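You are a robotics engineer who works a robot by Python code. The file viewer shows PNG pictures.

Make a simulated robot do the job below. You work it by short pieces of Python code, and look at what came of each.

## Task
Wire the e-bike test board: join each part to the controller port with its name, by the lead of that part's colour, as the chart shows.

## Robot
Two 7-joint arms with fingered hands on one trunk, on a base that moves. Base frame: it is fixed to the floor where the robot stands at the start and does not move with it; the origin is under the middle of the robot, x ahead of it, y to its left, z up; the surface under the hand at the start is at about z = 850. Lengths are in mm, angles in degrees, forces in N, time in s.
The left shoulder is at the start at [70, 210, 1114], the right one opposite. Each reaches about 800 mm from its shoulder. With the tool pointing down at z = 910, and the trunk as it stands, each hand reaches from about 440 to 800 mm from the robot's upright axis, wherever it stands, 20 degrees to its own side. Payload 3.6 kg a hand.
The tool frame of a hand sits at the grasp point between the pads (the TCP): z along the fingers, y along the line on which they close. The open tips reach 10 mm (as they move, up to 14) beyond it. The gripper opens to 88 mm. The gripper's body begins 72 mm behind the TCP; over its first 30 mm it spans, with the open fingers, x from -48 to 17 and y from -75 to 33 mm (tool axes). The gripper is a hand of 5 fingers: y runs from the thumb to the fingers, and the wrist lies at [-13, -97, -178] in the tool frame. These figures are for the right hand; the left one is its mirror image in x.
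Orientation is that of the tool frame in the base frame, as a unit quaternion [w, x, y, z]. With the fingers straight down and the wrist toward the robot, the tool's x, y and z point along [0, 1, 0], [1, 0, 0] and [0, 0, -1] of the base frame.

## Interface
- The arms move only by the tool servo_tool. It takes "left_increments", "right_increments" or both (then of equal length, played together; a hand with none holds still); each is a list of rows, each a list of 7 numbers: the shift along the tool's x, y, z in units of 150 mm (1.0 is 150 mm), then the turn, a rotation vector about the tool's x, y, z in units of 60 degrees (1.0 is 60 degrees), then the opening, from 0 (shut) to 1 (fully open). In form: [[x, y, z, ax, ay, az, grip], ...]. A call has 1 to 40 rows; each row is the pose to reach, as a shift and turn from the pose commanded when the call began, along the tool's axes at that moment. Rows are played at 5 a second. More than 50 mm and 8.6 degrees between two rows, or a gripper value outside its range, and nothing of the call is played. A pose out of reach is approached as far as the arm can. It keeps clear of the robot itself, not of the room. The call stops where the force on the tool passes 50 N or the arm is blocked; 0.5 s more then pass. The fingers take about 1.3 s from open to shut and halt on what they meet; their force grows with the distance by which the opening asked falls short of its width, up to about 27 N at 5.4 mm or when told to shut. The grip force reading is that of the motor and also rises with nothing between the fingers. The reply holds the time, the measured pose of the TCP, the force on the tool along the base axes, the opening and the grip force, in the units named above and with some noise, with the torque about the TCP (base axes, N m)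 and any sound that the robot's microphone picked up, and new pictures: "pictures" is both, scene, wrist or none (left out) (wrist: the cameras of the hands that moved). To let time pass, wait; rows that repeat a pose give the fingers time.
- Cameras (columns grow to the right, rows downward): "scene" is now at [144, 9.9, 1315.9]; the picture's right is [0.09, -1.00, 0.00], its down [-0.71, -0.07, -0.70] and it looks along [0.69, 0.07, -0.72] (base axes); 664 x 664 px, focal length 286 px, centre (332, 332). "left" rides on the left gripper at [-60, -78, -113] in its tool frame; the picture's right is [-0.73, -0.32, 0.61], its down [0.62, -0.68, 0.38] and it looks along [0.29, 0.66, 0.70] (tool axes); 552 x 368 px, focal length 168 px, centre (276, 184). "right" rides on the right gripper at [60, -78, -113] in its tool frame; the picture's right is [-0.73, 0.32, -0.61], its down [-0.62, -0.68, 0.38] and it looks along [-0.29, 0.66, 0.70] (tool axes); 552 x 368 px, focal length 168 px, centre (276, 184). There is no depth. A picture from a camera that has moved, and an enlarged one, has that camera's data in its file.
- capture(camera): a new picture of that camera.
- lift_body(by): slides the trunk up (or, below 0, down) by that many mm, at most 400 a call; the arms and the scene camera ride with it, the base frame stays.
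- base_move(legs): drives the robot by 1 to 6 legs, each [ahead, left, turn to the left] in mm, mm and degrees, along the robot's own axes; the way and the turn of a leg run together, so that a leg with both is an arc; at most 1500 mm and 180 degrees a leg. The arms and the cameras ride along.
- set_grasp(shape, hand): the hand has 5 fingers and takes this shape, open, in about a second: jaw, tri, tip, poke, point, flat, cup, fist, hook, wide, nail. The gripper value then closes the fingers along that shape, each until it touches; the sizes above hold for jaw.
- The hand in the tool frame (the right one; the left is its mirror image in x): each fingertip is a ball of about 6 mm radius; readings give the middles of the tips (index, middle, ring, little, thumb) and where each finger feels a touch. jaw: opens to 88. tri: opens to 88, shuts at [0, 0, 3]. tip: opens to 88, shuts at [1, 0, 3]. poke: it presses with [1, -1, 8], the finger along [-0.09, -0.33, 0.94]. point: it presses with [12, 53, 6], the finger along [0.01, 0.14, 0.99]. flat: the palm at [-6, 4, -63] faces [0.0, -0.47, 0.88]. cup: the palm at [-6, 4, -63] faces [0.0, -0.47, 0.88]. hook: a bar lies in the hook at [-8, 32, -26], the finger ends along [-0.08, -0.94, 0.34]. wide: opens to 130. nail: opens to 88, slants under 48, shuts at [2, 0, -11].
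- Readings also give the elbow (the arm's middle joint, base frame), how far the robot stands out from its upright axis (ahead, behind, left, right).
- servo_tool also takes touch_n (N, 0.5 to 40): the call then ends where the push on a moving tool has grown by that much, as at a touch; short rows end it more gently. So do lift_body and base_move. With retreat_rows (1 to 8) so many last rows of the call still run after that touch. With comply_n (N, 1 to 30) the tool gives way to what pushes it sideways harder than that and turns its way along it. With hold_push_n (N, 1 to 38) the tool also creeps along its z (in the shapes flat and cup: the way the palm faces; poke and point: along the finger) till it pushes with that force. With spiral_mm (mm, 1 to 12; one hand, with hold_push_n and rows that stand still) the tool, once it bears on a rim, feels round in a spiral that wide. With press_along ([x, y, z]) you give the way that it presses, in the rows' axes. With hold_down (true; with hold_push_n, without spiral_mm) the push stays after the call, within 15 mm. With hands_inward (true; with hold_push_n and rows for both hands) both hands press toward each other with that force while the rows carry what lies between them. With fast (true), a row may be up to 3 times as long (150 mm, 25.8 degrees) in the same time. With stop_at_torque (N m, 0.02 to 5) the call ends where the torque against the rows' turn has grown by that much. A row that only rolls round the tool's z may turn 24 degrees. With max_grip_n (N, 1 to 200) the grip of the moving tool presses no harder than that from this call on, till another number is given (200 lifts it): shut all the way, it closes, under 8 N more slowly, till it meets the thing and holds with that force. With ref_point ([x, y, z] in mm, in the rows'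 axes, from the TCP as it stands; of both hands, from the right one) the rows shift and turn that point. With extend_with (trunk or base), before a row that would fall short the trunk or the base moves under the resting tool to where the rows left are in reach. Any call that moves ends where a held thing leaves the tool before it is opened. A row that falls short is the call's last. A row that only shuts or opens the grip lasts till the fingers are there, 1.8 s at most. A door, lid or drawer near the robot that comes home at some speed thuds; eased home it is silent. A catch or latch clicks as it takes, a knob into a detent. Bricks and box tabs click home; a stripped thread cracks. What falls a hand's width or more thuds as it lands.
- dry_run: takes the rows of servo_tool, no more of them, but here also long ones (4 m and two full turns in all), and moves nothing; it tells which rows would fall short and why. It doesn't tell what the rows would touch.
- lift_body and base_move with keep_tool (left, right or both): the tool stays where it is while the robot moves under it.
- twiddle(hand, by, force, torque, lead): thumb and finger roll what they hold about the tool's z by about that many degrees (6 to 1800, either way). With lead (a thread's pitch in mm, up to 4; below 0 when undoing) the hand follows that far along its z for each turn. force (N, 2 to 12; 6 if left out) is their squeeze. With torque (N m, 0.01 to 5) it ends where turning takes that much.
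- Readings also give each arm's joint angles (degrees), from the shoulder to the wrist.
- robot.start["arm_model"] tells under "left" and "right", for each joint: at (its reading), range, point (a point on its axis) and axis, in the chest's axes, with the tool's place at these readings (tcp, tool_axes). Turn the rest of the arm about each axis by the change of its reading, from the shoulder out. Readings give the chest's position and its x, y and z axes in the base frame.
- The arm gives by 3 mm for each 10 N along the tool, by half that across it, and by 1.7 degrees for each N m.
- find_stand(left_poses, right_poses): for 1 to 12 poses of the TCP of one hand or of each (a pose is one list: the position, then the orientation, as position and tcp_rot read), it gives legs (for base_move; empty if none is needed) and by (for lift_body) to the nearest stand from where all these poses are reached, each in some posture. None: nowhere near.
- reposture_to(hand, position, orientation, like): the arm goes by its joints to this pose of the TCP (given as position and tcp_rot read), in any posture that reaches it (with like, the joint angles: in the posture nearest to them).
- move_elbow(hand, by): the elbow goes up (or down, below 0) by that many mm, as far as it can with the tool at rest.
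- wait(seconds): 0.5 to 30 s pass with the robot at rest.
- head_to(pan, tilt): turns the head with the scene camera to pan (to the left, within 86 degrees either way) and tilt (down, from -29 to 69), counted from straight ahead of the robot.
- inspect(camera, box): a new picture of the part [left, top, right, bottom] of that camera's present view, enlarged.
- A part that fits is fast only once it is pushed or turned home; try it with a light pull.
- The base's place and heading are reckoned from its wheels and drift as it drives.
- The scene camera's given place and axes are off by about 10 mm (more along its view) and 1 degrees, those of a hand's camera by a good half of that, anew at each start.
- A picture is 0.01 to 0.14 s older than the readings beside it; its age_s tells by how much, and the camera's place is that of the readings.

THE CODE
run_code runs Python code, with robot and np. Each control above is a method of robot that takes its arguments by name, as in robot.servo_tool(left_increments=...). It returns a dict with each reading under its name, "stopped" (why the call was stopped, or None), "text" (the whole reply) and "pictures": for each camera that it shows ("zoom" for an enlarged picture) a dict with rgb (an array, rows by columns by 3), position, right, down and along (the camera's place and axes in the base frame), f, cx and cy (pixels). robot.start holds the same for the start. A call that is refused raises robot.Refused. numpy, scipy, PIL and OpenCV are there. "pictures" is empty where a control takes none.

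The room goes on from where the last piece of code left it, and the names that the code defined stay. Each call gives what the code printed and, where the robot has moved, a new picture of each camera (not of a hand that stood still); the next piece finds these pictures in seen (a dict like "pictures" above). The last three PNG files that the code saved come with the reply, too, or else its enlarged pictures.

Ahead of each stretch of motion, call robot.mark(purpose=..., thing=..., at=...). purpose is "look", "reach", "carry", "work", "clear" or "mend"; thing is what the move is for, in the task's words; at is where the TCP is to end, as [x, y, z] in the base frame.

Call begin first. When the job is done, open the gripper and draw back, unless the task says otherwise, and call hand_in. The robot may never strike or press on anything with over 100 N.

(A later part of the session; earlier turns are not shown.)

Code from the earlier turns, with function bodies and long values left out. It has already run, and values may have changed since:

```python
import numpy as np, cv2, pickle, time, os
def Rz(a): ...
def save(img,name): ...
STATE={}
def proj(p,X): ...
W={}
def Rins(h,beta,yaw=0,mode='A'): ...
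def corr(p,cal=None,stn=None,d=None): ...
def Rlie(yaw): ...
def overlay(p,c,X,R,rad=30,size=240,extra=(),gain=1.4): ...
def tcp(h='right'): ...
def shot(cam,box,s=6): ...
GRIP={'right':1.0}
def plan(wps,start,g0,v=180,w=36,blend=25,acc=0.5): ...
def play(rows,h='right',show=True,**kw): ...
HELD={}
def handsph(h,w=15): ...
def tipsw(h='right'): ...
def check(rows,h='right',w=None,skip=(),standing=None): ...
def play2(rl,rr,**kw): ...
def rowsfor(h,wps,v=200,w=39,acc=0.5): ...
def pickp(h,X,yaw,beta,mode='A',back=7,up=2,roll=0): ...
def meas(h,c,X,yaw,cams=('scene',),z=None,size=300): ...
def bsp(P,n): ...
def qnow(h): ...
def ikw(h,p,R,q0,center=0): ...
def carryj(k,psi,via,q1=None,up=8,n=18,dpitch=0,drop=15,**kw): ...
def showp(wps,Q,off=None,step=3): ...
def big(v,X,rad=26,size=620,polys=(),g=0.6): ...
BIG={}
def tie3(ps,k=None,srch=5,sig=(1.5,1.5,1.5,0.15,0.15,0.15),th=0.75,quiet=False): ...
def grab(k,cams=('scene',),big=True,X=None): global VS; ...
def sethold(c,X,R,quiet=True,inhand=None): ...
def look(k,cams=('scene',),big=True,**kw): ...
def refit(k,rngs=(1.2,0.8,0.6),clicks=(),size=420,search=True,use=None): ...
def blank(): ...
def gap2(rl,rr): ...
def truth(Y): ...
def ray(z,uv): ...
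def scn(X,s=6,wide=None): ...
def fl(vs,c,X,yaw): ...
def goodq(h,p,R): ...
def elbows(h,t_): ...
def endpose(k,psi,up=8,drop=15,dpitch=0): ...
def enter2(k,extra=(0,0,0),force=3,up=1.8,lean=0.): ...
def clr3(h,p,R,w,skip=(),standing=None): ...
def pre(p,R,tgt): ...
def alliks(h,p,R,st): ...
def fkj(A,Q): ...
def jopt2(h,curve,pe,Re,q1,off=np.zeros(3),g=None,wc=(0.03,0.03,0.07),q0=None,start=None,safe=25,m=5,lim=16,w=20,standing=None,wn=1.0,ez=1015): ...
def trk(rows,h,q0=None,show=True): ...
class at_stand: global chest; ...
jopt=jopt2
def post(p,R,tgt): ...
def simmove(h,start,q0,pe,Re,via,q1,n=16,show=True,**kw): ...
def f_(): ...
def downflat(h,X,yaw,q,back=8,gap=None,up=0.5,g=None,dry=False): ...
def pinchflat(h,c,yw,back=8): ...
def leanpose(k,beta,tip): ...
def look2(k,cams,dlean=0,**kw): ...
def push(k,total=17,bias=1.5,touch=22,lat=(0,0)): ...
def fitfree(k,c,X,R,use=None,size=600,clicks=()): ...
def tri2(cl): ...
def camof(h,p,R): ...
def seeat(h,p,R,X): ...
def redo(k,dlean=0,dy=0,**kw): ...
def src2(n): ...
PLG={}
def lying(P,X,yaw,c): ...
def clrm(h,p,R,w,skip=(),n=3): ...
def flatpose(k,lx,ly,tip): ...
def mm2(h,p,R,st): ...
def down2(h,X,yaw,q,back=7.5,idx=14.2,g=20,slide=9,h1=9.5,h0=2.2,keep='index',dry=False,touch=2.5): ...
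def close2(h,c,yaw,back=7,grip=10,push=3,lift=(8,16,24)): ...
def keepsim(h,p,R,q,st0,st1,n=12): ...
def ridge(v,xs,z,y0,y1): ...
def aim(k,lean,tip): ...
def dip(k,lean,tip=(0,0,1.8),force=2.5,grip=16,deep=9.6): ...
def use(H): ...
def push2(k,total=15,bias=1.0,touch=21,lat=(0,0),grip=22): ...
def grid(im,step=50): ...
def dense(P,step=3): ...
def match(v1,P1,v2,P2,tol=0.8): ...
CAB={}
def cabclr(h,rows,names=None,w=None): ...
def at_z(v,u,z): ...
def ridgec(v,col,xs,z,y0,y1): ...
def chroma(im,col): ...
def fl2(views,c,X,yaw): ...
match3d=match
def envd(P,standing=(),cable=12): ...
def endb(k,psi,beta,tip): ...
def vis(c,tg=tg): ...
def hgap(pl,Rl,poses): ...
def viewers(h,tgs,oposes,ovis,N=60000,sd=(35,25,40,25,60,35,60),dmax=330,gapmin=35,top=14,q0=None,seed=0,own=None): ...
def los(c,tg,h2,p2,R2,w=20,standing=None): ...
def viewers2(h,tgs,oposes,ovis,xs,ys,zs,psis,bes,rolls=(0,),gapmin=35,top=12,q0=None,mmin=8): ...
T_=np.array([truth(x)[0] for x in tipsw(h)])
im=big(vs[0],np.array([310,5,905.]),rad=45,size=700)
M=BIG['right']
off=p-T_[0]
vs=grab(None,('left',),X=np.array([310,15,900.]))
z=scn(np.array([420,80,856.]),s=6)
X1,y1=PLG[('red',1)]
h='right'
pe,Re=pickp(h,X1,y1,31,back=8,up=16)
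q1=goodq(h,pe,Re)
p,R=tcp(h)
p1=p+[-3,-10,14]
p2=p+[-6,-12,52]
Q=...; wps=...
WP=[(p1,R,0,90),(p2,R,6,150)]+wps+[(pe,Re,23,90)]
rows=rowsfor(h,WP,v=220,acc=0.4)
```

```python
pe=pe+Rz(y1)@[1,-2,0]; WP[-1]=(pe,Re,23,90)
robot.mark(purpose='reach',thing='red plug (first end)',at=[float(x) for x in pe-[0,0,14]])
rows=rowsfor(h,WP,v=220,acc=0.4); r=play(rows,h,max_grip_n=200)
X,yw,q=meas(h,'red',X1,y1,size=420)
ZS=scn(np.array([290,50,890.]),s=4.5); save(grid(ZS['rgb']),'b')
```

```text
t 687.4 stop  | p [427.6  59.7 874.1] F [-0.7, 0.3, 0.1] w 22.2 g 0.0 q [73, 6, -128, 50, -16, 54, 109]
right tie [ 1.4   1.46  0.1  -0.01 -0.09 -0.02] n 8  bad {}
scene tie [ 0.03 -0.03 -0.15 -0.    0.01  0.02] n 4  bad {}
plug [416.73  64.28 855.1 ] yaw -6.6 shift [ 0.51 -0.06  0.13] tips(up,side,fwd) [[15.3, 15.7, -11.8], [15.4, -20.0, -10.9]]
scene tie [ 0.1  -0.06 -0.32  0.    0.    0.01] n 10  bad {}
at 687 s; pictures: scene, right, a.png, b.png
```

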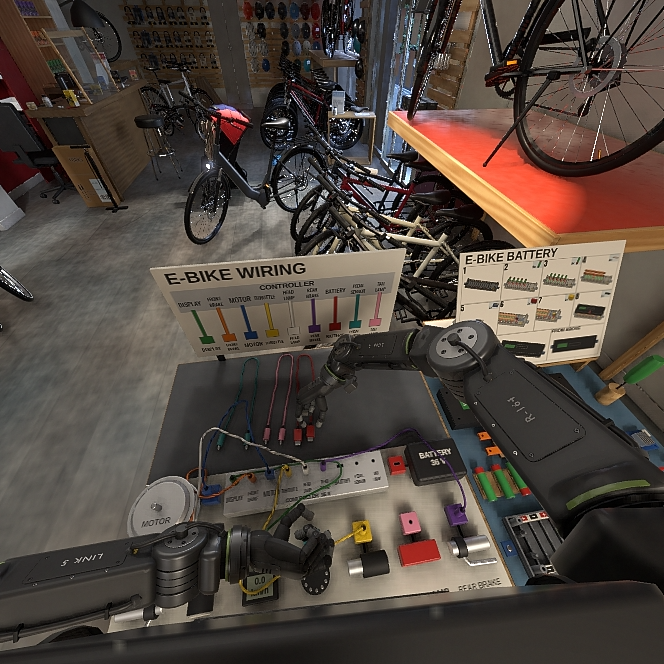

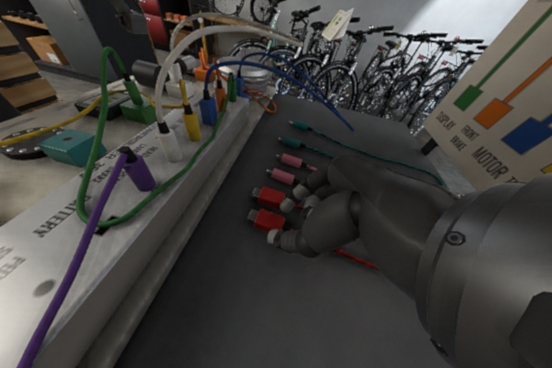

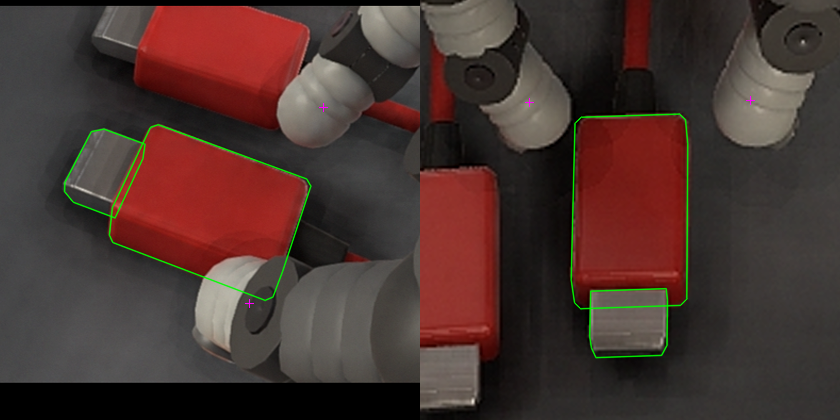

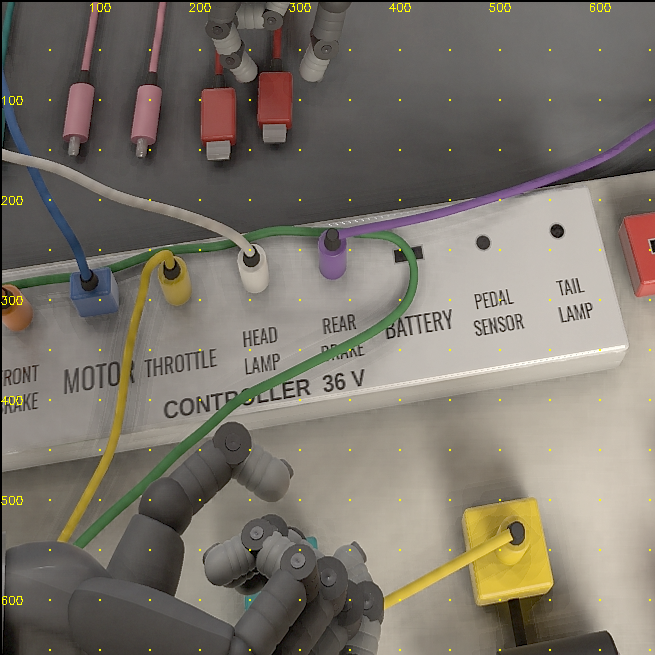

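```python
zr=shot('right',[20,10,280,250],4); zr['good']=tie3([zr],None,sig=(1.5,1.5,1.5,.15,.15,.15)); ZR=corr(zr)
ZS2=scn(np.array([250,120,900.]),s=3.6)
zl=shot('left',[300,0,552,368],3); zl['good']=tie3([zl],None,sig=(1.5,1.5,1.5,.15,.15,.15)); ZL=corr(zl)
save(grid(ZR['rgb']),'a'); save(grid(ZS2['rgb']),'b'); save(grid(ZL['rgb']),'c'); print(ZR['position'],ZL['position'],W['p_green'],W['p_yellow'],W['p_teal'])
```

```text
right tie [ 0.51  1.51 -0.45 -0.   -0.06 -0.09] n 2  bad {}
scene tie [ 0.09 -0.05 -0.25  0.    0.01  0.01] n 11  bad {}
left tie [ 1.55  1.4  -0.31  0.04  0.05  0.05] n 3  bad {}
[ 416.68  -23.65 1009.64] [188.3  194.68 963.21] [198.32 176.83 883.98] [197.8  -13.52 884.03] [198.06  81.62 883.99]
at 687 s; pictures: a.png, b.png, c.png
```

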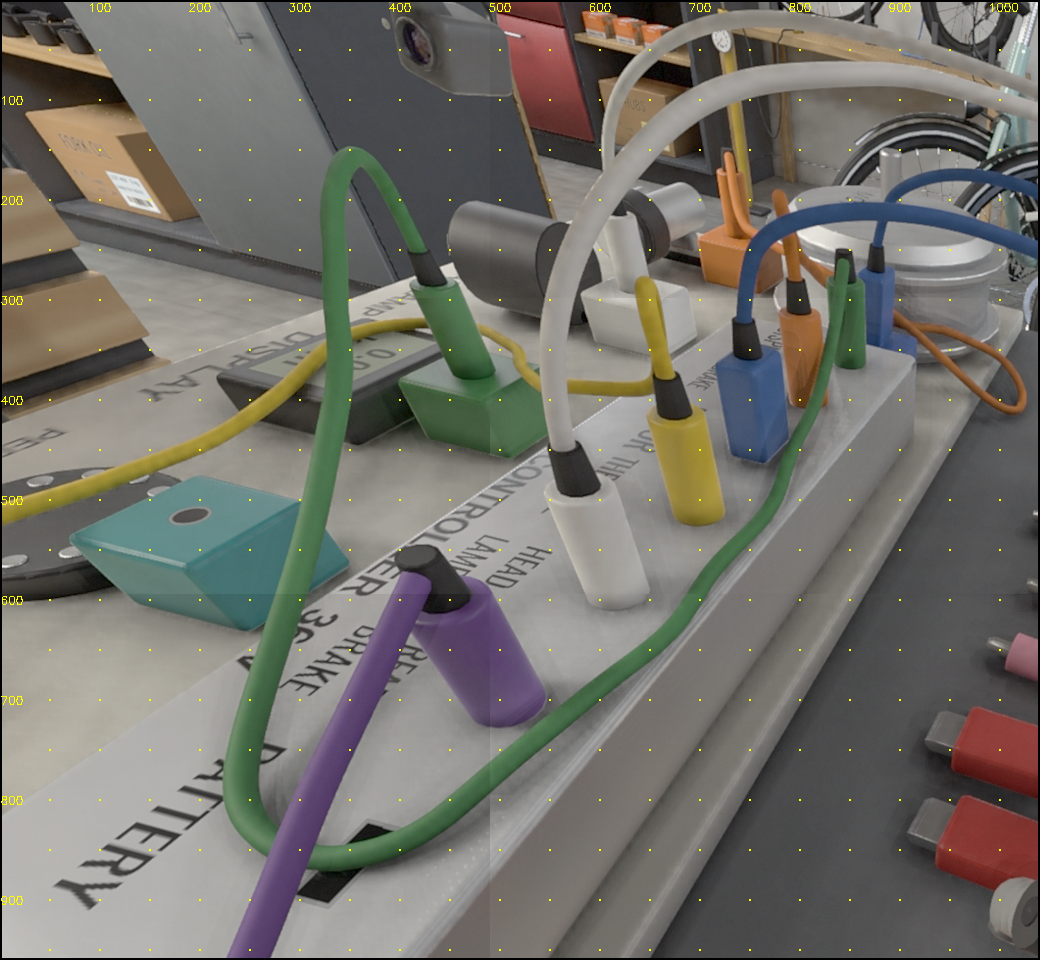

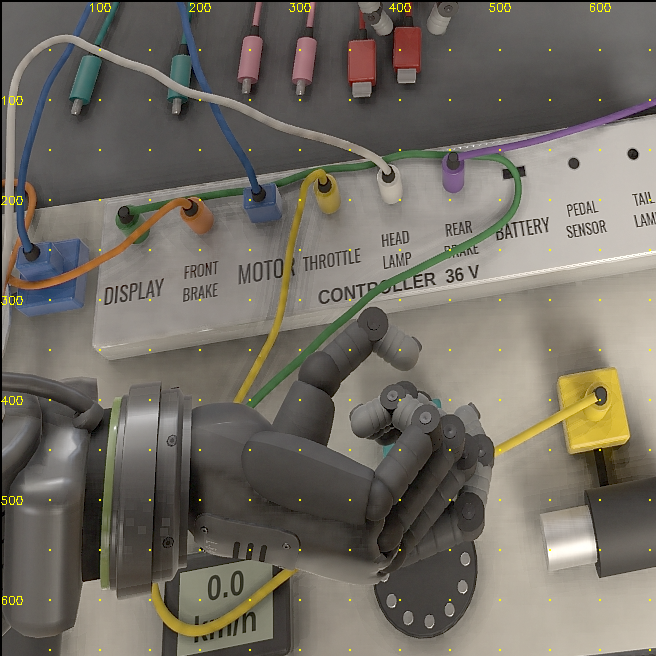

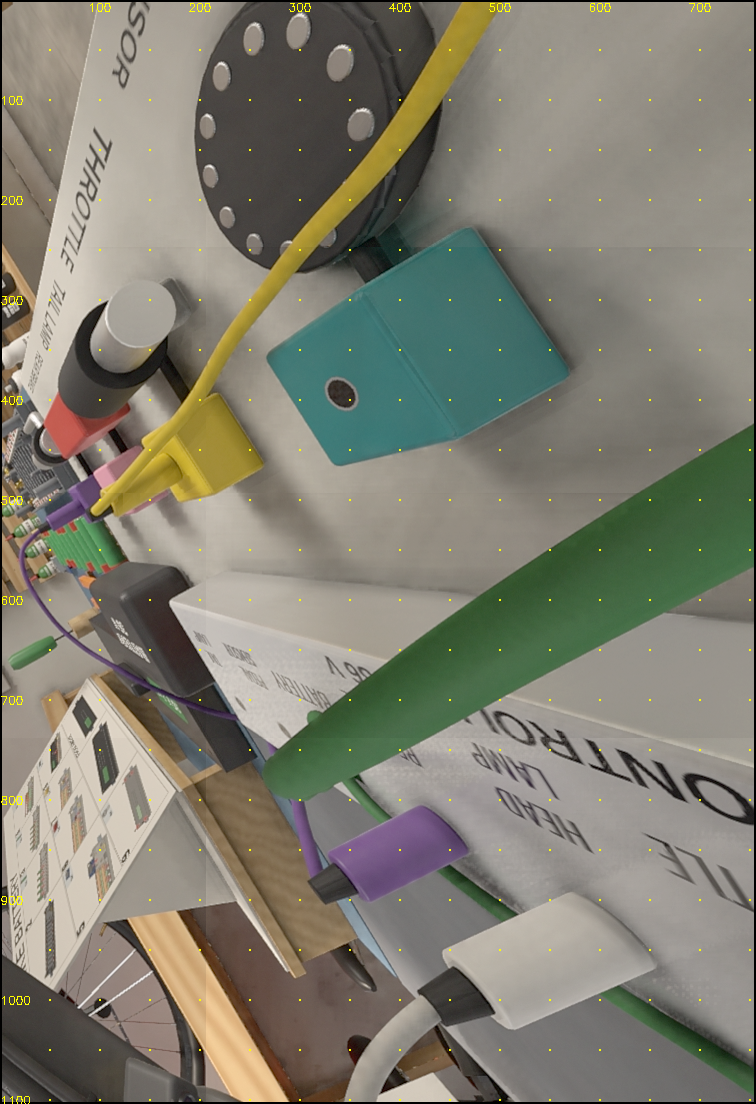

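```python
Pg=[(470,157),(505,160),(517,180),(515,205),(495,228),(450,252),(400,278),(350,315),(300,362),(255,402)]
Rg=[(680,620),(600,690),(520,755),(440,825),(380,850),(320,858),(265,838),(240,790),(248,720),(275,640),(305,550),(325,470),(337,380),(337,280),(335,190),(348,155),(375,175),(410,230),(422,255)]
for u,m in zip(Pg,match3d(ZS2,np.array(Pg,float),ZR,np.array(Rg,float),1.2)): print(u,m)
Py=[(322,172),(303,185),(293,230),(284,280),(275,325),(255,368),(238,400),(157,590),(170,622),(200,634),(240,612),(295,570),(500,450),(560,418)]
Ry_=[(668,375),(655,310),(645,282),(645,330),(652,385),(600,388),(545,385),(520,360),(495,335),(420,323),(360,332),(310,365),(250,415),(180,455),(100,480),(0,510)]
for u,m in zip(Py,match3d(ZS2,np.array(Py,float),ZR,np.array(Ry_,float),1.5)): print(u,m)
blank()
```

```text
(470, 157) [[327, 34, 898], [313, 35, 941]]
(505, 160) [[322, 13, 899], [314, 15, 926]]
(517, 180) [[310, 8, 898], [307, 9, 908]]
(515, 205) [[300, 11, 888], [297, 12, 898]]
(495, 228) [[295, 23, 868], [286, 25, 902]]
(450, 252) [[290, 51, 853], [275, 52, 912]]
(400, 278) [[283, 83, 840], [263, 80, 924]]
(350, 315) [[272, 115, 821], [248, 106, 936]]
(300, 362) [[257, 149, 798], [229, 131, 945]]
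(255, 402) [[244, 179, 778], [216, 152, 949]]
(322, 172) [[316, 116, 944], [315, 116, 948]]
(303, 185) [[310, 126, 948]]
(293, 230) [[297, 136, 919]]
(284, 280) [[275, 142, 910]]
(275, 325) [[256, 148, 904]]
(255, 368) [[239, 160, 897]]
(238, 400) [[227, 169, 897]]
(157, 590) [[159, 209, 879]]
(170, 622) [[146, 203, 879]]
(200, 634) [[140, 189, 879]]
(240, 612) [[145, 170, 879]]
(295, 570) [[156, 144, 880]]
(500, 450) []
(560, 418) []
at 687 s; pictures: a.png
```

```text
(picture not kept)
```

```python
CAB['green']=np.array([[327,70,898],[327,34,898],[322,13,899],[310,8,898],[297,12,898],[286,25,902],[275,52,912],[263,80,924],[248,106,936],[229,131,945],[216,152,949],[203,171,940],[198,177,920.]])
CAB['yellow']=np.array([[316,117,932],[316,116,945],[310,126,948],[297,136,919],[275,142,910],[256,148,904],[227,169,897],[159,209,879],[140,189,879],[156,144,880],[175,80,895],[190,20,910],[198,-13,920.]])
h='right'; robot.mark(purpose='reach',thing='red plug (first end)',at=[float(x) for x in tcp(h)[0]-[3,0,15]])
r=downflat(h,X,yw,q,back=8.5,gap=0.3,up=0.5)
X,yw,q=meas(h,'red',X,yw,size=420)
```

```text
turn [ 0.13 -0.02  1.47] lat [-2.89 -0.09  0.  ]
rows 5 err 0.0 margins [20, 21, 21, 22, 22] end [69, 5, -124, 43, -21, 59, 108] min elbow z 1186 max step 1
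t 689.2 stop stopped in row 5 (right hand): the force on the tool changed by as much as  | p [423.2  58.7 860.5] F [-0.2, -0.3, 1.1] w 22.8 g 0.1 q [69, 6, -123, 46, -23, 57, 109]
   > right_touch: [-, -, -, -, [-5.2, -20.3, 10.3]]
   went down 13.6 of 14.9
right tie [ 2.07 -0.59 -0.81  0.07 -0.04  0.11] n 6  bad {}
scene tie [ 0.04 -0.02 -0.12  0.    0.01  0.02] n 4  bad {}
plug [416.5   63.98 855.3 ] yaw -7.3 shift [ 0.55 -0.04  0.2 ] tips(up,side,fwd) [[2.6, 15.8, -7.2], [2.7, -19.9, -7.7]]
at 689 s; pictures: scene, right, a.png
```

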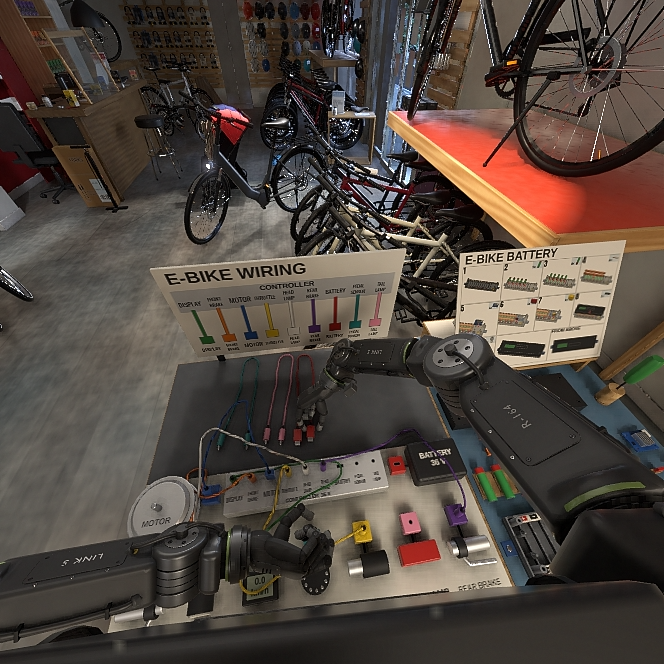

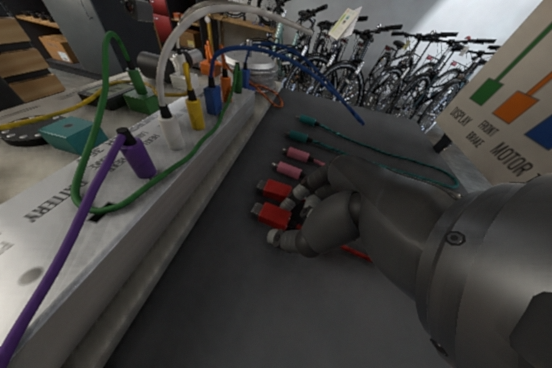

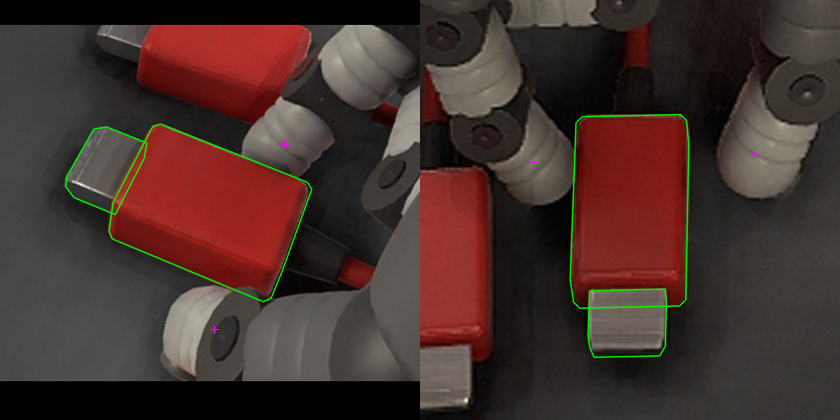

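```python
robot.mark(purpose='reach',thing='red plug (first end)',at=[float(x) for x in tcp(h)[0]])
r=pinchflat(h,'red',yw,back=7.5)
Xw,Rw=look(None,('scene',),size=520,rngs=(2.0,1.4,1.0,0.6))
```

```text
t 691.4 stop  | p [423.8  60.5 860. ] F [0.7, -0.5, 2.3] w 15.9 g 8.5 q [69, 6, -123, 45, -23, 58, 109]
   > right_touch: [[0.5, 9.9, 2.4], -, -, -, [-1.2, -10.0, 3.2]]
[[1.4, 13.1, 3.8], [-6.9, -2.6, -48.9], [-21.5, -4.3, -54.1], [-31.1, -4.8, -58.1], [0.9, -13.7, 2.7]]
t 692.5 stop  | p [422.6  60.8 880.4] F [-0.8, -0.6, -0.6] w 15.4 g 6.0 q [71, 9, -121, 52, -26, 56, 113]
   > right_touch: [[1.2, 9.1, 4.0], -, -, -, [-0.5, -9.1, 1.9]]
[[1.4, 13.1, 3.8], [-6.9, -2.6, -48.9], [-22.2, -3.2, -55.1], [-31.6, -5.1, -59.1], [0.1, -13.3, 2.7]]
right tie [ 1.35 -0.05 -0.71  0.04 -0.01  0.04] n 8  bad {}
scene tie [ 0.03 -0.02 -0.12  0.01  0.01  0.02] n 4  bad {}
pts [('r', 0, 19), ('r', 1, 13), ('s', 0, 14), ('s', 1, 10)] shift [ 0.38 -0.36  0.88] sd tip [0.31 0.38 0.53] sd ang [1.01 0.9 ]
held: pitch -3.7 skew 0.2 pinch (h,side,fwd) [ 1.97 -0.41 -9.48]
at 693 s; pictures: scene, right, a.png
```

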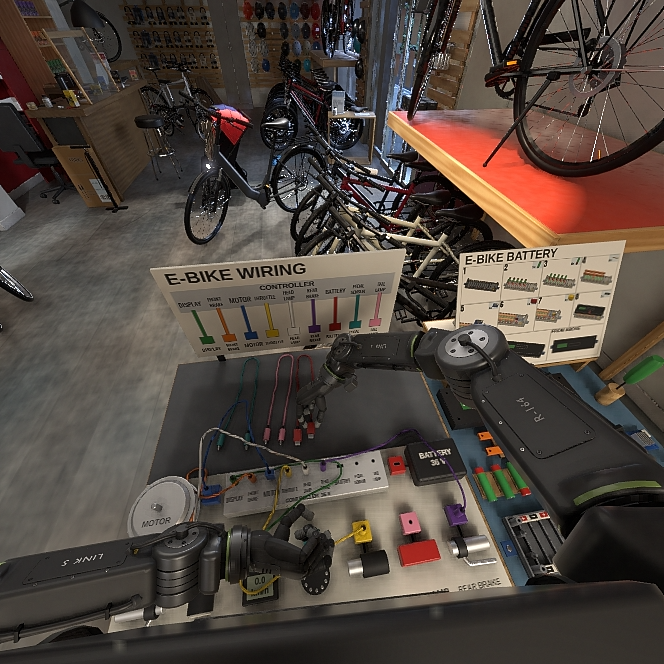

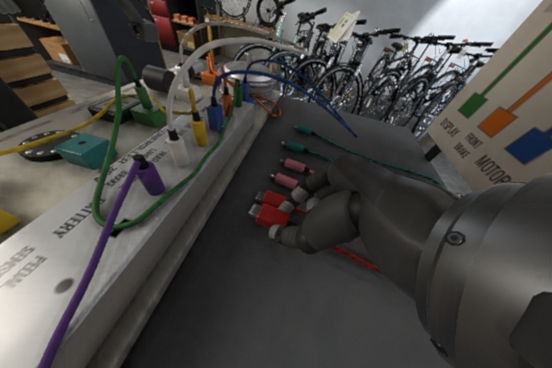

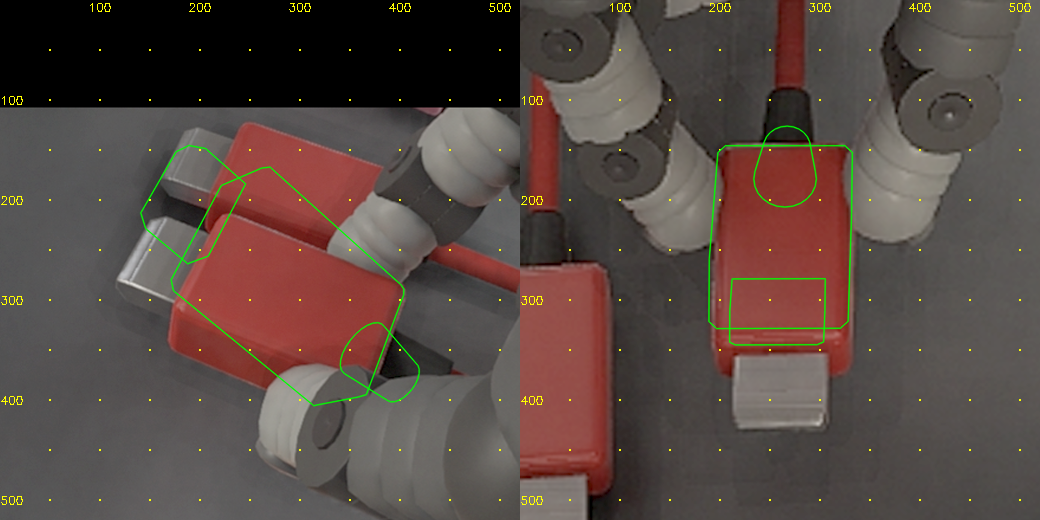

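```python
mid=tipsw(h).mean(0); B=Rlie(yw); sethold('red',mid-B@np.array([3.0,0,-7.5]),B); HELD['X0'],HELD['R0']=HELD['Xin'].copy(),HELD['Rin'].copy()
Xw,Rw=refit(None,search=False,size=520,rngs=(2.0,1.4,1.0,0.6))
```

```text
pts [('r', 0, 41), ('r', 1, 34), ('s', 0, 24), ('s', 1, 19)] shift [ 0.29  0.38 -0.24] sd tip [0.22 0.13 0.57] sd ang [0.54 1.24]
held: pitch 28.2 skew -0.1 pinch (h,side,fwd) [ 3.19 -0.32 -8.04]
at 693 s; pictures: a.png
```

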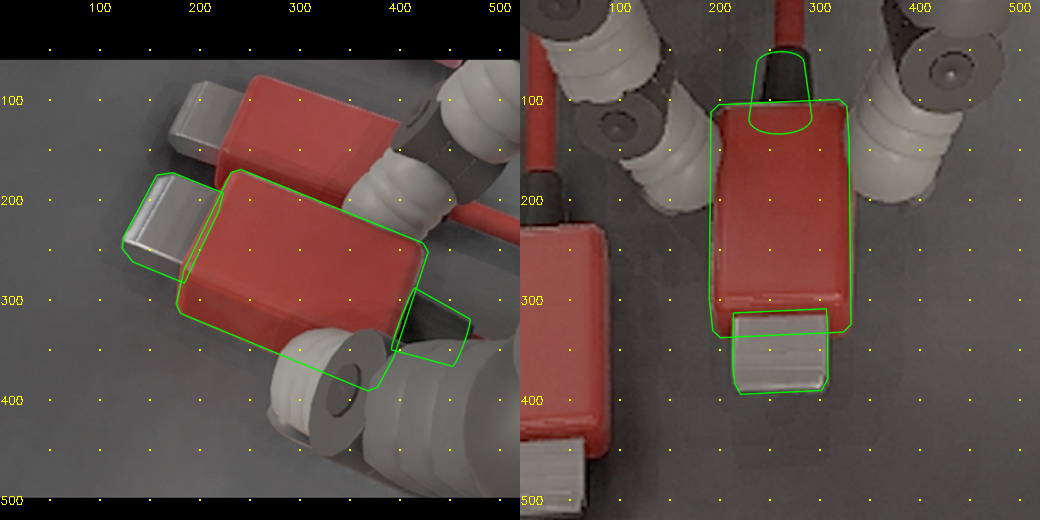

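```python
HR=dict(HELD); k='c_red'
print([((np.array(t)-HELD['Xin'])@HELD['Rin']).round(1) for t in STATE['right_touch'] if t is not None])
pin_,Rin_,_=flatpose(k,0,0,(0,0,2)); plo,_,_=flatpose(k,0,0,(0,0,-10)); print(clr3('right',plo,Rin_,16,skip=(k,)))
tg=W[k]+[0,0,3]; out=[]
for G in ([269,66,918],[263,80,924],[255,93,930],[248,106,936]):
    G=np.array(G,float)
    for psi in (-75,-62,-50,-38):
        for be in (35,45,55,65):
            R=Rins('left',be,psi); p=G-R@np.array([-2,0,-11.]); q,e,m=ikw('left',p,R,qnow('left'),center=8); pp=p+[-14,28,4]; q2,e2,m2=ikw('left',pp,R,q,center=8)
            if max(e,e2)>1 or min(m,m2)<5: continue
            c,u=seeat('left',pp,R,tg); a=los(c,tg,'right',pin_,Rin_); b=los(c,tg,'left',pp,R,4)[0]
            cc=[]
            for P_ in (p,pp):
                S=handsph('left',20); Pq=P_+S[:,:3]@R.T; cc.append(min((round((np.linalg.norm(Pq[:,None]-dense(CAB[n],6)[None],axis=2)-S[:,3:]).min()),n) for n in ('white','blue','yellow')))
            print(G.astype(int).tolist(),psi,be,'m',round(m),round(m2),'clr',clr3('left',p,R,20)[0][:2],clr3('left',pp,R,4)[0][:2],min(cc),'gap',round(hgap(p,R,[(pin_,Rin_)])),round(hgap(pp,R,[(plo,Rin_)])),'cam',c.tolist(),u.tolist(),'los',np.round([*a,b]).tolist())
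blank()
```

```text
22 cam [306.0, 207.0, 990.0] [264.0, 293.0] los [12.0, -4.0, 19.0]
[269, 66, 918] -62 35 m 25 26 clr (3.0, 'c_white') (21.1, 'ctrl') (-5, 'white') gap 6 36 cam [269.0, 234.0, 933.0] [299.0, 258.0] los [18.0, 1.0, 11.0]
[269, 66, 918] -62 45 m 13 12 clr (2.5, 'c_white') (21.2, 'ctrl') (14, 'white') gap 1 31 cam [271.0, 231.0, 953.0] [286.0, 264.0] los [17.0, 1.0, 8.0]
[269, 66, 918] -50 35 m 24 21 clr (10.5, 'c_white') (21.1, 'ctrl') (0, 'white') gap 1 32 cam [240.0, 234.0, 933.0] [293.0, 242.0] los [19.0, 5.0, 4.0]
[269, 66, 918] -50 45 m 21 19 clr (9.9, 'c_white') (21.2, 'ctrl') (14, 'yellow') gap -3 27 cam [242.0, 231.0, 953.0] [280.0, 248.0] los [17.0, 5.0, -3.0]
[269, 66, 918] -50 55 m 13 12 clr (9.1, 'c_white') (21.3, 'ctrl') (15, 'yellow') gap -7 23 cam [247.0, 225.0, 972.0] [267.0, 252.0] los [15.0, 5.0, -1.0]
[269, 66, 918] -38 35 m 21 17 clr (17.0, 'ctrl') (19.4, 'p_white') (13, 'yellow') gap -3 26 cam [211.0, 227.0, 933.0] [287.0, 227.0] los [19.0, 9.0, 3.0]
[269, 66, 918] -38 45 m 19 16 clr (17.0, 'ctrl') (21.3, 'ctrl') (13, 'yellow') gap -5 25 cam [214.0, 225.0, 953.0] [275.0, 232.0] los [17.0, 9.0, -5.0]
[269, 66, 918] -38 55 m 19 15 clr (17.0, 'ctrl') (21.4, 'ctrl') (14, 'yellow') gap -9 21 cam [219.0, 221.0, 972.0] [263.0, 236.0] los [15.0, 9.0, -5.0]
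[269, 66, 918] -38 65 m 21 17 clr (16.2, 'c_white') (21.5, 'ctrl') (14, 'yellow') gap -12 18 cam [228.0, 214.0, 990.0] [250.0, 240.0] los [12.0, 8.0, -8.0]
[263, 80, 924] -75 35 m 26 29 clr (-12.1, 'c_green') (11.9, 'c_green') (-3, 'white') gap 25 57 cam [294.0, 241.0, 939.0] [312.0, 279.0] los [18.0, -3.0, 24.0]
[263, 80, 924] -75 45 m 16 26 clr (8.0, 'c_white') (20.8, 'c_green') (11, 'white') gap 19 51 cam [295.0, 237.0, 959.0] [297.0, 286.0] los [16.0, -3.0, 22.0]
[263, 80, 924] -75 55 m 13 25 clr (7.7, 'c_white') (26.1, 'c_yellow') (13, 'white') gap 13 43 cam [297.0, 231.0, 978.0] [281.0, 293.0] los [14.0, -3.0, 21.0]
[263, 80, 924] -75 65 m 17 26 clr (7.2, 'c_white') (26.0, 'c_yellow') (14, 'white') gap 6 36 cam [300.0, 221.0, 996.0] [264.0, 299.0] los [12.0, -4.0, 21.0]
[263, 80, 924] -62 35 m 24 23 clr (12.9, 'c_yellow') (27.5, 'ctrl') (-1, 'white') gap 20 52 cam [263.0, 248.0, 939.0] [303.0, 259.0] los [18.0, 1.0, 13.0]
[263, 80, 924] -62 45 m 12 11 clr (13.2, 'c_yellow') (27.6, 'ctrl') (5, 'white') gap 15 47 cam [265.0, 245.0, 959.0] [288.0, 266.0] los [16.0, 1.0, 10.0]
[263, 80, 924] -62 65 m 26 22 clr (13.8, 'c_yellow') (27.8, 'ctrl') (14, 'yellow') gap 3 34 cam [273.0, 229.0, 996.0] [257.0, 277.0] los [12.0, 0.0, 11.0]
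[263, 80, 924] -50 35 m 22 19 clr (14.8, 'c_yellow') (23.1, 'p_white') (5, 'white') gap 16 45 cam [234.0, 248.0, 939.0] [296.0, 242.0] los [18.0, 5.0, 6.0]
[263, 80, 924] -50 45 m 19 17 clr (14.7, 'c_yellow') (27.8, 'ctrl') (0, 'white') gap 12 43 cam [236.0, 245.0, 959.0] [282.0, 248.0] los [17.0, 5.0, -2.0]
[263, 80, 924] -50 55 m 12 10 clr (14.6, 'c_yellow') (27.9, 'ctrl') (10, 'white') gap 7 39 cam [241.0, 239.0, 978.0] [268.0, 253.0] los [15.0, 5.0, -0.0]
[263, 80, 924] -38 35 m 18 15 clr (19.9, 'c_yellow') (10.3, 'p_white') (6, 'white') gap 12 39 cam [205.0, 241.0, 939.0] [289.0, 226.0] los [19.0, 9.0, 4.0]
[263, 80, 924] -38 45 m 17 13 clr (19.6, 'c_yellow') (28.2, 'ctrl') (12, 'white') gap 9 39 cam [208.0, 239.0, 959.0] [277.0, 232.0] los [17.0, 9.0, -4.0]
[263, 80, 924] -38 55 m 17 13 clr (19.2, 'c_yellow') (28.2, 'ctrl') (16, 'yellow') gap 5 37 cam [213.0, 235.0, 978.0] [264.0, 236.0] los [14.0, 8.0, -5.0]
[263, 80, 924] -38 65 m 18 14 clr (18.7, 'c_yellow') (28.3, 'ctrl') (16, 'yellow') gap 3 33 cam [222.0, 228.0, 996.0] [250.0, 240.0] los [12.0, 8.0, -8.0]
[255, 93, 930] -75 35 m 26 26 clr (-0.9, 'c_green') (15.1, 'p_blue') (3, 'white') gap 39 71 cam [286.0, 254.0, 945.0] [317.0, 284.0] los [18.0, -2.0, 27.0]
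[255, 93, 930] -75 45 m 16 24 clr (15.9, 'c_yellow') (34.6, 'ctrl') (-1, 'white') gap 34 66 cam [287.0, 250.0, 965.0] [301.0, 291.0] los [16.0, -2.0, 25.0]
[255, 93, 930] -75 55 m 15 23 clr (16.3, 'c_yellow') (34.8, 'ctrl') (3, 'white') gap 27 58 cam [289.0, 244.0, 984.0] [284.0, 299.0] los [14.0, -2.0, 24.0]
[255, 93, 930] -75 65 m 16 23 clr (16.7, 'c_yellow') (35.0, 'ctrl') (17, 'yellow') gap 20 51 cam [292.0, 234.0, 1002.0] [266.0, 306.0] los [12.0, -2.0, 23.0]
[255, 93, 930] -62 35 m 23 21 clr (17.7, 'c_yellow') (32.6, 'p_green') (3, 'white') gap 34 66 cam [255.0, 261.0, 945.0] [307.0, 262.0] los [18.0, 2.0, 16.0]
[255, 93, 930] -62 45 m 10 11 clr (17.8, 'c_yellow') (34.8, 'ctrl') (-10, 'white') gap 29 62 cam [257.0, 258.0, 965.0] [291.0, 269.0] los [16.0, 2.0, 12.0]
[255, 93, 930] -62 65 m 23 19 clr (17.8, 'c_yellow') (35.2, 'ctrl') (17, 'yellow') gap 18 48 cam [265.0, 242.0, 1002.0] [258.0, 281.0] los [12.0, 1.0, 13.0]
[255, 93, 930] -50 35 m 20 17 clr (22.7, 'c_yellow') (18.3, 'p_white') (-8, 'white') gap 30 60 cam [226.0, 261.0, 945.0] [299.0, 244.0] los [18.0, 6.0, 8.0]
[255, 93, 930] -50 45 m 18 14 clr (22.6, 'c_yellow') (35.2, 'ctrl') (-9, 'white') gap 26 59 cam [228.0, 258.0, 965.0] [284.0, 250.0] los [16.0, 6.0, 0.0]
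[255, 93, 930] -50 55 m 10 9 clr (22.3, 'c_yellow') (35.5, 'ctrl') (8, 'white') gap 21 53 cam [233.0, 252.0, 984.0] [269.0, 256.0] los [14.0, 5.0, 1.0]
[255, 93, 930] -38 35 m 16 13 clr (24.0, 'p_white') (9.9, 'p_white') (1, 'white') gap 26 53 cam [197.0, 254.0, 945.0] [292.0, 226.0] los [18.0, 9.0, 6.0]
[255, 93, 930] -38 45 m 14 11 clr (29.2, 'c_yellow') (31.3, 'p_white') (12, 'white') gap 23 53 cam [200.0, 252.0, 965.0] [278.0, 232.0] los [17.0, 9.0, -4.0]
[255, 93, 930] -38 55 m 14 11 clr (28.7, 'c_yellow') (36.2, 'ctrl') (20, 'yellow') gap 19 52 cam [205.0, 248.0, 984.0] [265.0, 237.0] los [14.0, 9.0, -6.0]
[255, 93, 930] -38 65 m 16 12 clr (28.1, 'c_yellow') (36.3, 'ctrl') (20, 'yellow') gap 16 48 cam [214.0, 241.0, 1002.0] [250.0, 241.0] los [12.0, 8.0, -7.0]
[248, 106, 936] -75 35 m 26 24 clr (14.2, 'c_green') (20.9, 'p_blue') (0, 'white') gap 55 85 cam [279.0, 267.0, 951.0] [322.0, 287.0] los [17.0, -1.0, 30.0]
[248, 106, 936] -75 45 m 17 21 clr (21.7, 'c_yellow') (34.9, 'p_green') (-9, 'white') gap 49 80 cam [280.0, 263.0, 971.0] [304.0, 295.0] los [16.0, -1.0, 27.0]
[248, 106, 936] -75 55 m 15 20 clr (21.6, 'c_yellow') (39.5, 'p_green') (-1, 'white') gap 41 73 cam [282.0, 257.0, 990.0] [286.0, 303.0] los [14.0, -2.0, 26.0]
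[248, 106, 936] -75 65 m 25 20 clr (21.4, 'c_yellow') (41.8, 'p_green') (17, 'yellow') gap 35 65 cam [285.0, 247.0, 1008.0] [266.0, 311.0] los [12.0, -2.0, 25.0]
[248, 106, 936] -62 35 m 22 19 clr (27.4, 'c_yellow') (33.3, 'p_green') (-4, 'white') gap 50 81 cam [248.0, 274.0, 951.0] [310.0, 264.0] los [18.0, 2.0, 18.0]
[248, 106, 936] -62 45 m 9 12 clr (27.0, 'c_yellow') (40.0, 'p_green') (-5, 'white') gap 45 77 cam [250.0, 271.0, 971.0] [293.0, 271.0] los [16.0, 2.0, 14.0]
[248, 106, 936] -62 65 m 20 16 clr (26.1, 'c_yellow') (42.5, 'ctrl') (18, 'yellow') gap 32 62 cam [258.0, 255.0, 1008.0] [258.0, 285.0] los [12.0, 2.0, 14.0]
[248, 106, 936] -50 35 m 17 15 clr (27.6, 'p_white') (20.8, 'p_white') (-3, 'white') gap 45 74 cam [219.0, 274.0, 951.0] [301.0, 244.0] los [18.0, 6.0, 9.0]
[248, 106, 936] -50 45 m 16 12 clr (33.6, 'c_blue') (40.6, 'p_white') (2, 'white') gap 41 74 cam [221.0, 271.0, 971.0] [286.0, 251.0] los [16.0, 6.0, 1.0]
[248, 106, 936] -50 55 m 9 7 clr (33.2, 'c_yellow') (42.8, 'ctrl') (15, 'white') gap 36 67 cam [226.0, 265.0, 990.0] [270.0, 257.0] los [14.0, 6.0, 2.0]
[248, 106, 936] -38 35 m 14 12 clr (17.7, 'p_white') (16.5, 'p_white') (8, 'white') gap 39 68 cam [190.0, 267.0, 951.0] [294.0, 226.0] los [18.0, 9.0, 8.0]
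[248, 106, 936] -38 45 m 12 9 clr (35.4, 'ctrl') (36.9, 'p_white') (18, 'white') gap 38 68 cam [193.0, 265.0, 971.0] [280.0, 232.0] los [16.0, 9.0, -3.0]
[248, 106, 936] -38 55 m 12 8 clr (35.5, 'ctrl') (43.9, 'ctrl') (24, 'yellow') gap 34 66 cam [198.0, 261.0, 990.0] [265.0, 238.0] los [14.0, 9.0, -6.0]
[248, 106, 936] -38 65 m 13 9 clr (35.6, 'ctrl') (44.1, 'ctrl') (24, 'yellow') gap 30 61 cam [207.0, 254.0, 1008.0] [250.0, 242.0] los [12.0, 8.0, -7.0]
at 693 s; pictures: a.png
```

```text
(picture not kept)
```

```python
use(HR); h='right'; print([((np.array(t)-HELD['Xin'])@HELD['Rin']).round(1) for t in STATE['right_touch'] if t is not None])
pe,Re=endpose(k,0,up=10,drop=15); q1=ikw(h,pe,Re,np.array([53,44,-123,127,-49,-57,29.]),center=8); print(q1[0].round(),q1[1:]); q1=q1[0]
wps,Q=carryj(k,0,[[412,58,935],[370,25,985],[320,8,980]],q1=q1,up=10,drop=15); showp(wps,Q)
rr=rowsfor(h,wps,v=170,w=36); t_=trk(rr,h); check(rr,h); cabclr(h,rr,w=16)
G=np.array([263,80,924.]); RL=Rins('left',38,-52); pG=G-RL@np.array([-2,0,-11.]); pL=pG-RL[:,2]*10+[0,0,12]
rl=plan([(pL+[-8,6,18],RL,24),(pL,RL,24,90)],tcp('left'),GRIP['left'],120,30,acc=0.4); t_=trk(rl,'left'); check(rl,'left'); cabclr('left',rl); gap2(rl,rr)
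blank()
```

```text
[array([ 2.7,  8.9, -7.3]), array([ 3.9, -9.3, -9.8])]
[  37.   50. -105.  132.  -46.  -49.   16.] (np.float64(5.198999902559958e-06), 12.433833405337083)
   [414.  58. 907.] z [-0.3  0.2 -0.9] [76, 22, -118, 76, -30, 38, 105]
   [402.  50. 937.] z [ 0.   0.3 -1. ] [77, 34, -116, 97, -37, 20, 97]
   [384.  37. 961.] z [ 0.3  0.4 -0.9] [76, 45, -117, 113, -46, 1, 88]
   [357.  24. 974.] z [ 0.6  0.4 -0.7] [73, 51, -122, 125, -55, -17, 76]
   [350.  15. 968.] z [ 0.8  0.2 -0.6] [68, 49, -127, 128, -57, -38, 58]
   [315.   9. 944.] z [ 0.9 -0.  -0.5] [60, 41, -131, 132, -47, -63, 31]
rows 19 err 0.0 margins [26, 28, 29, 30, 31, 32, 32, 31, 30, 26, 21, 18, 16, 15, 15, 14, 14, 15, 15] end [55, 42, -127, 129, -49, -60, 30] min elbow z 1160 max step 9
rows 19 clear [(9.9, 'c_purple', 4, 18), (25.0, 'table', 13, 0), (74.0, 'ctrl', 13, 5)] | dry: every row is in reach 
cables [(5.6, 'purple', 'row', 18, 'sph', 0, [320.0, 27.0, 925.0]), (28.2, 'green', 'row', 18, 'sph', 7, [278.0, 44.0, 909.0]), (43.9, 'white', 'row', 18, 'sph', 5, [316.0, 83.0, 938.0]), (50.8, 'yellow', 'row', 18, 'sph', 66, [197.0, -9.0, 919.0]), (100.5, 'blue', 'row', 2, 'sph', 8, [403.0, 189.0, 949.0])]
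rows 7 err 0.0 margins [10, 10, 11, 12, 15, 17, 18] end [67, 51, -124, 126, -5, -1, -18] min elbow z 1153 max step 13
rows 7 clear [(20.2, 'c_yellow', 17, 6), (38.5, 'p_green', 69, 0), (47.3, 'p_white', 69, 2)] | dry: every row is in reach 
cables [(13.0, 'white', 'row', 4, 'sph', 69, [244.0, 269.0, 971.0]), (14.0, 'green', 'row', 6, 'sph', 13, [254.0, 95.0, 931.0]), (15.8, 'yellow', 'row', 6, 'sph', 17, [307.0, 128.0, 942.0]), (41.0, 'blue', 'row', 6, 'sph', 18, [316.0, 154.0, 935.0]), (61.6, 'purple', 'row', 6, 'sph', 13, [316.0, 45.0, 932.0])]
hands gap 23
at 693 s; pictures: scene, a.png
```

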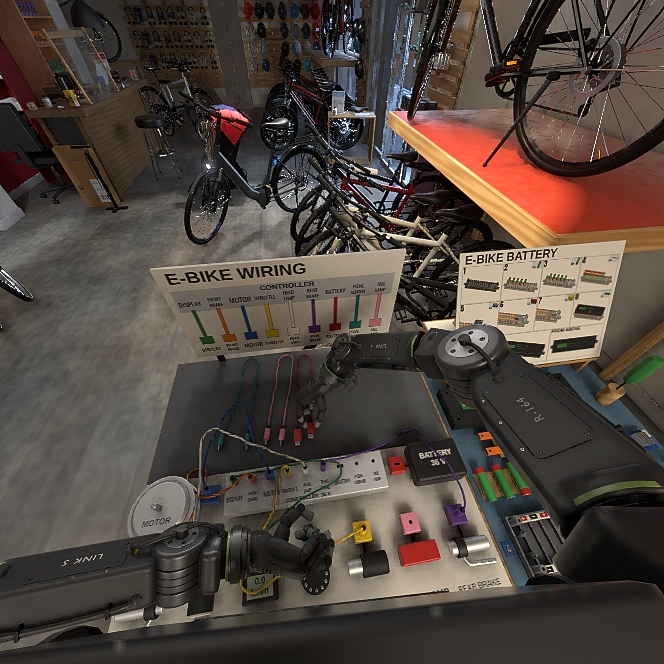

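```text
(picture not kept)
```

```python
robot.mark(purpose='carry',thing='red plug to the controller port BATTERY (left hand reaches for the green lead in the way)',at=[float(x) for x in rr[-1][0]])
r=play2(rl,rr,max_grip_n=15); print(r['right_fingertips'])
Xw,Rw=look2(k,('scene','left'),size=520,rngs=(3.0,2.0,1.4,1.0,0.6))
```

```text
t 697.4 stop  | p [264.4  75.9 936.5] F [0.0, -1.3, 0.0] w 24.6 g 0.0 q [67, 51, -125, 126, -4, -2, -18]
t 697.4 stop  | p [311.    7.5 937.5] F [0.0, -0.3, 0.3] w 16.9 g 7.2 q [53, 44, -125, 129, -50, -59, 29]
   > right_touch: [[1.2, 8.8, 2.7], -, -, -, [-0.3, -9.6, 2.2]]
[[0.0, 13.6, 2.5], [-7.3, -2.2, -50.5], [-22.2, -3.2, -55.1], [-31.6, -5.1, -59.1], [0.1, -13.3, 2.7]]
right tie [-0.01  0.42 -0.49 -0.16 -0.14 -0.02] n 12  bad {}
scene tie [ 0.03 -0.01 -0.08  0.01  0.   -0.  ] n 4  bad {}
left tie [ 1.25  1.91 -0.94  0.    0.1   0.11] n 4  bad {}
pts [('r', 0, 44), ('r', 1, 26), ('s', 0, 14), ('l', 0, 6), ('l', 1, 17)] shift [ 0.03 -0.01  0.03] sd tip [0.19 0.32 0.21] sd ang [0.59 0.55]
held: pitch 21.6 skew -0.2 pinch (h,side,fwd) [ 3.31 -0.12 -8.92]
TIP-HOLE [-1.83 -2.23  8.13] lean xy deg [-6.36 -0.12] wide [ 0.02  1.   -0.  ]
at 698 s; pictures: scene, right, left, a.png
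```

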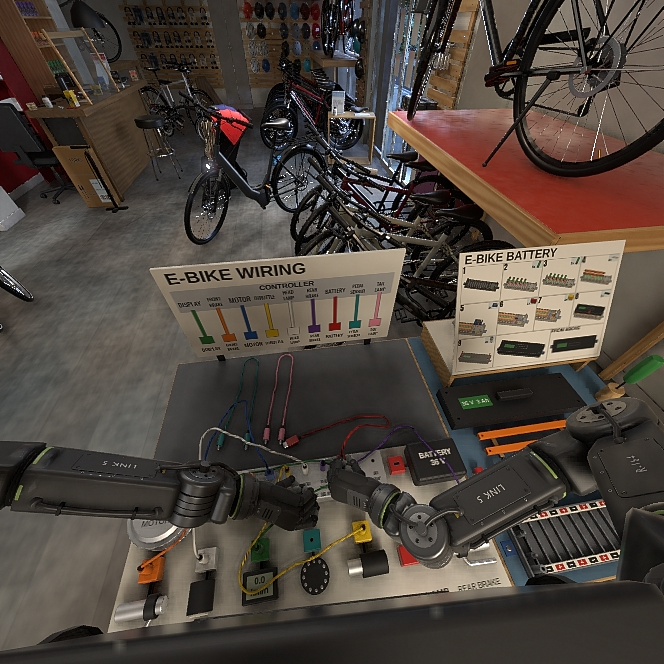

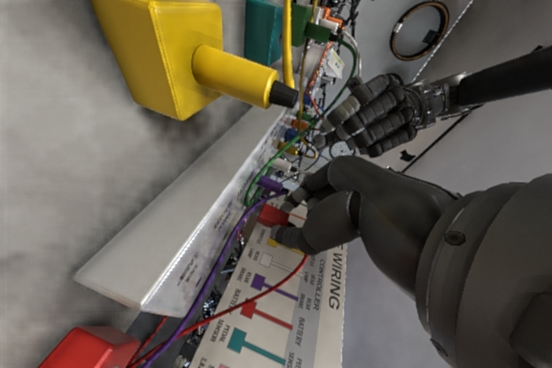

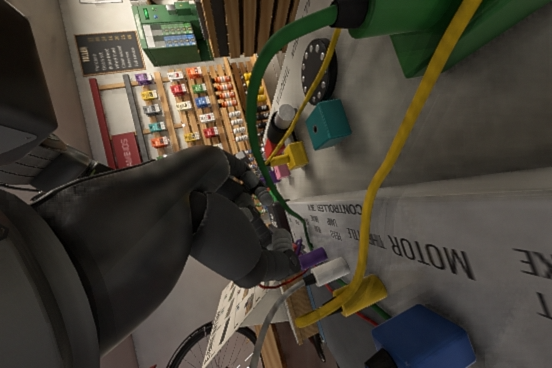

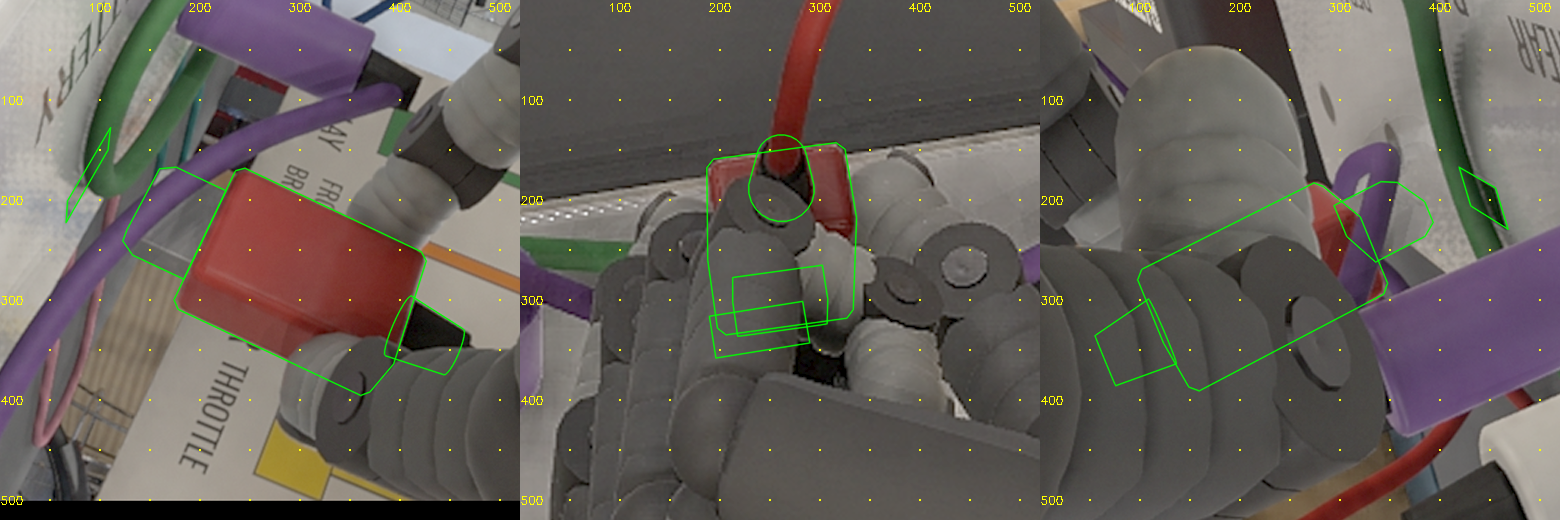

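```python
HR=dict(HELD)
HELD['h']='left'; vs=grab(None,('right','scene'),X=G); TL=np.array([truth(x)[0] for x in tipsw('left')]); print(TL,tipsw('left'))
ims=[]
for v in vs:
    im=big(v,G+[0,0,6],rad=40,size=520); M=BIG[v['cam']]
    for x in dense(CAB['green'][5:10],4): u=M@np.r_[proj(v,x),1]; cv2.circle(im,tuple(int(a) for a in u),1,(255,0,0),-1)
    for x in list(TL)+[G]: u=M@np.r_[proj(v,x),1]; cv2.circle(im,tuple(int(a) for a in u),4,(255,0,255),-1)
    ims.append(im)
save(np.hstack(ims),'a'); use(HR)
```

```text
left tie [ 1.29  1.94 -0.88  0.01  0.11  0.1 ] n 5  bad {'c_red': 1.1}
right tie [-0.09  0.38 -0.44 -0.16 -0.13 -0.02] n 12  bad {}
scene tie [ 0.07 -0.05 -0.27  0.01  0.    0.  ] n 3  bad {}
[[245.18  75.38 941.31]
 [272.89  99.68 942.56]] [[245.29  71.64 940.25]
 [273.04  95.9  941.56]]
at 698 s; pictures: a.png
```

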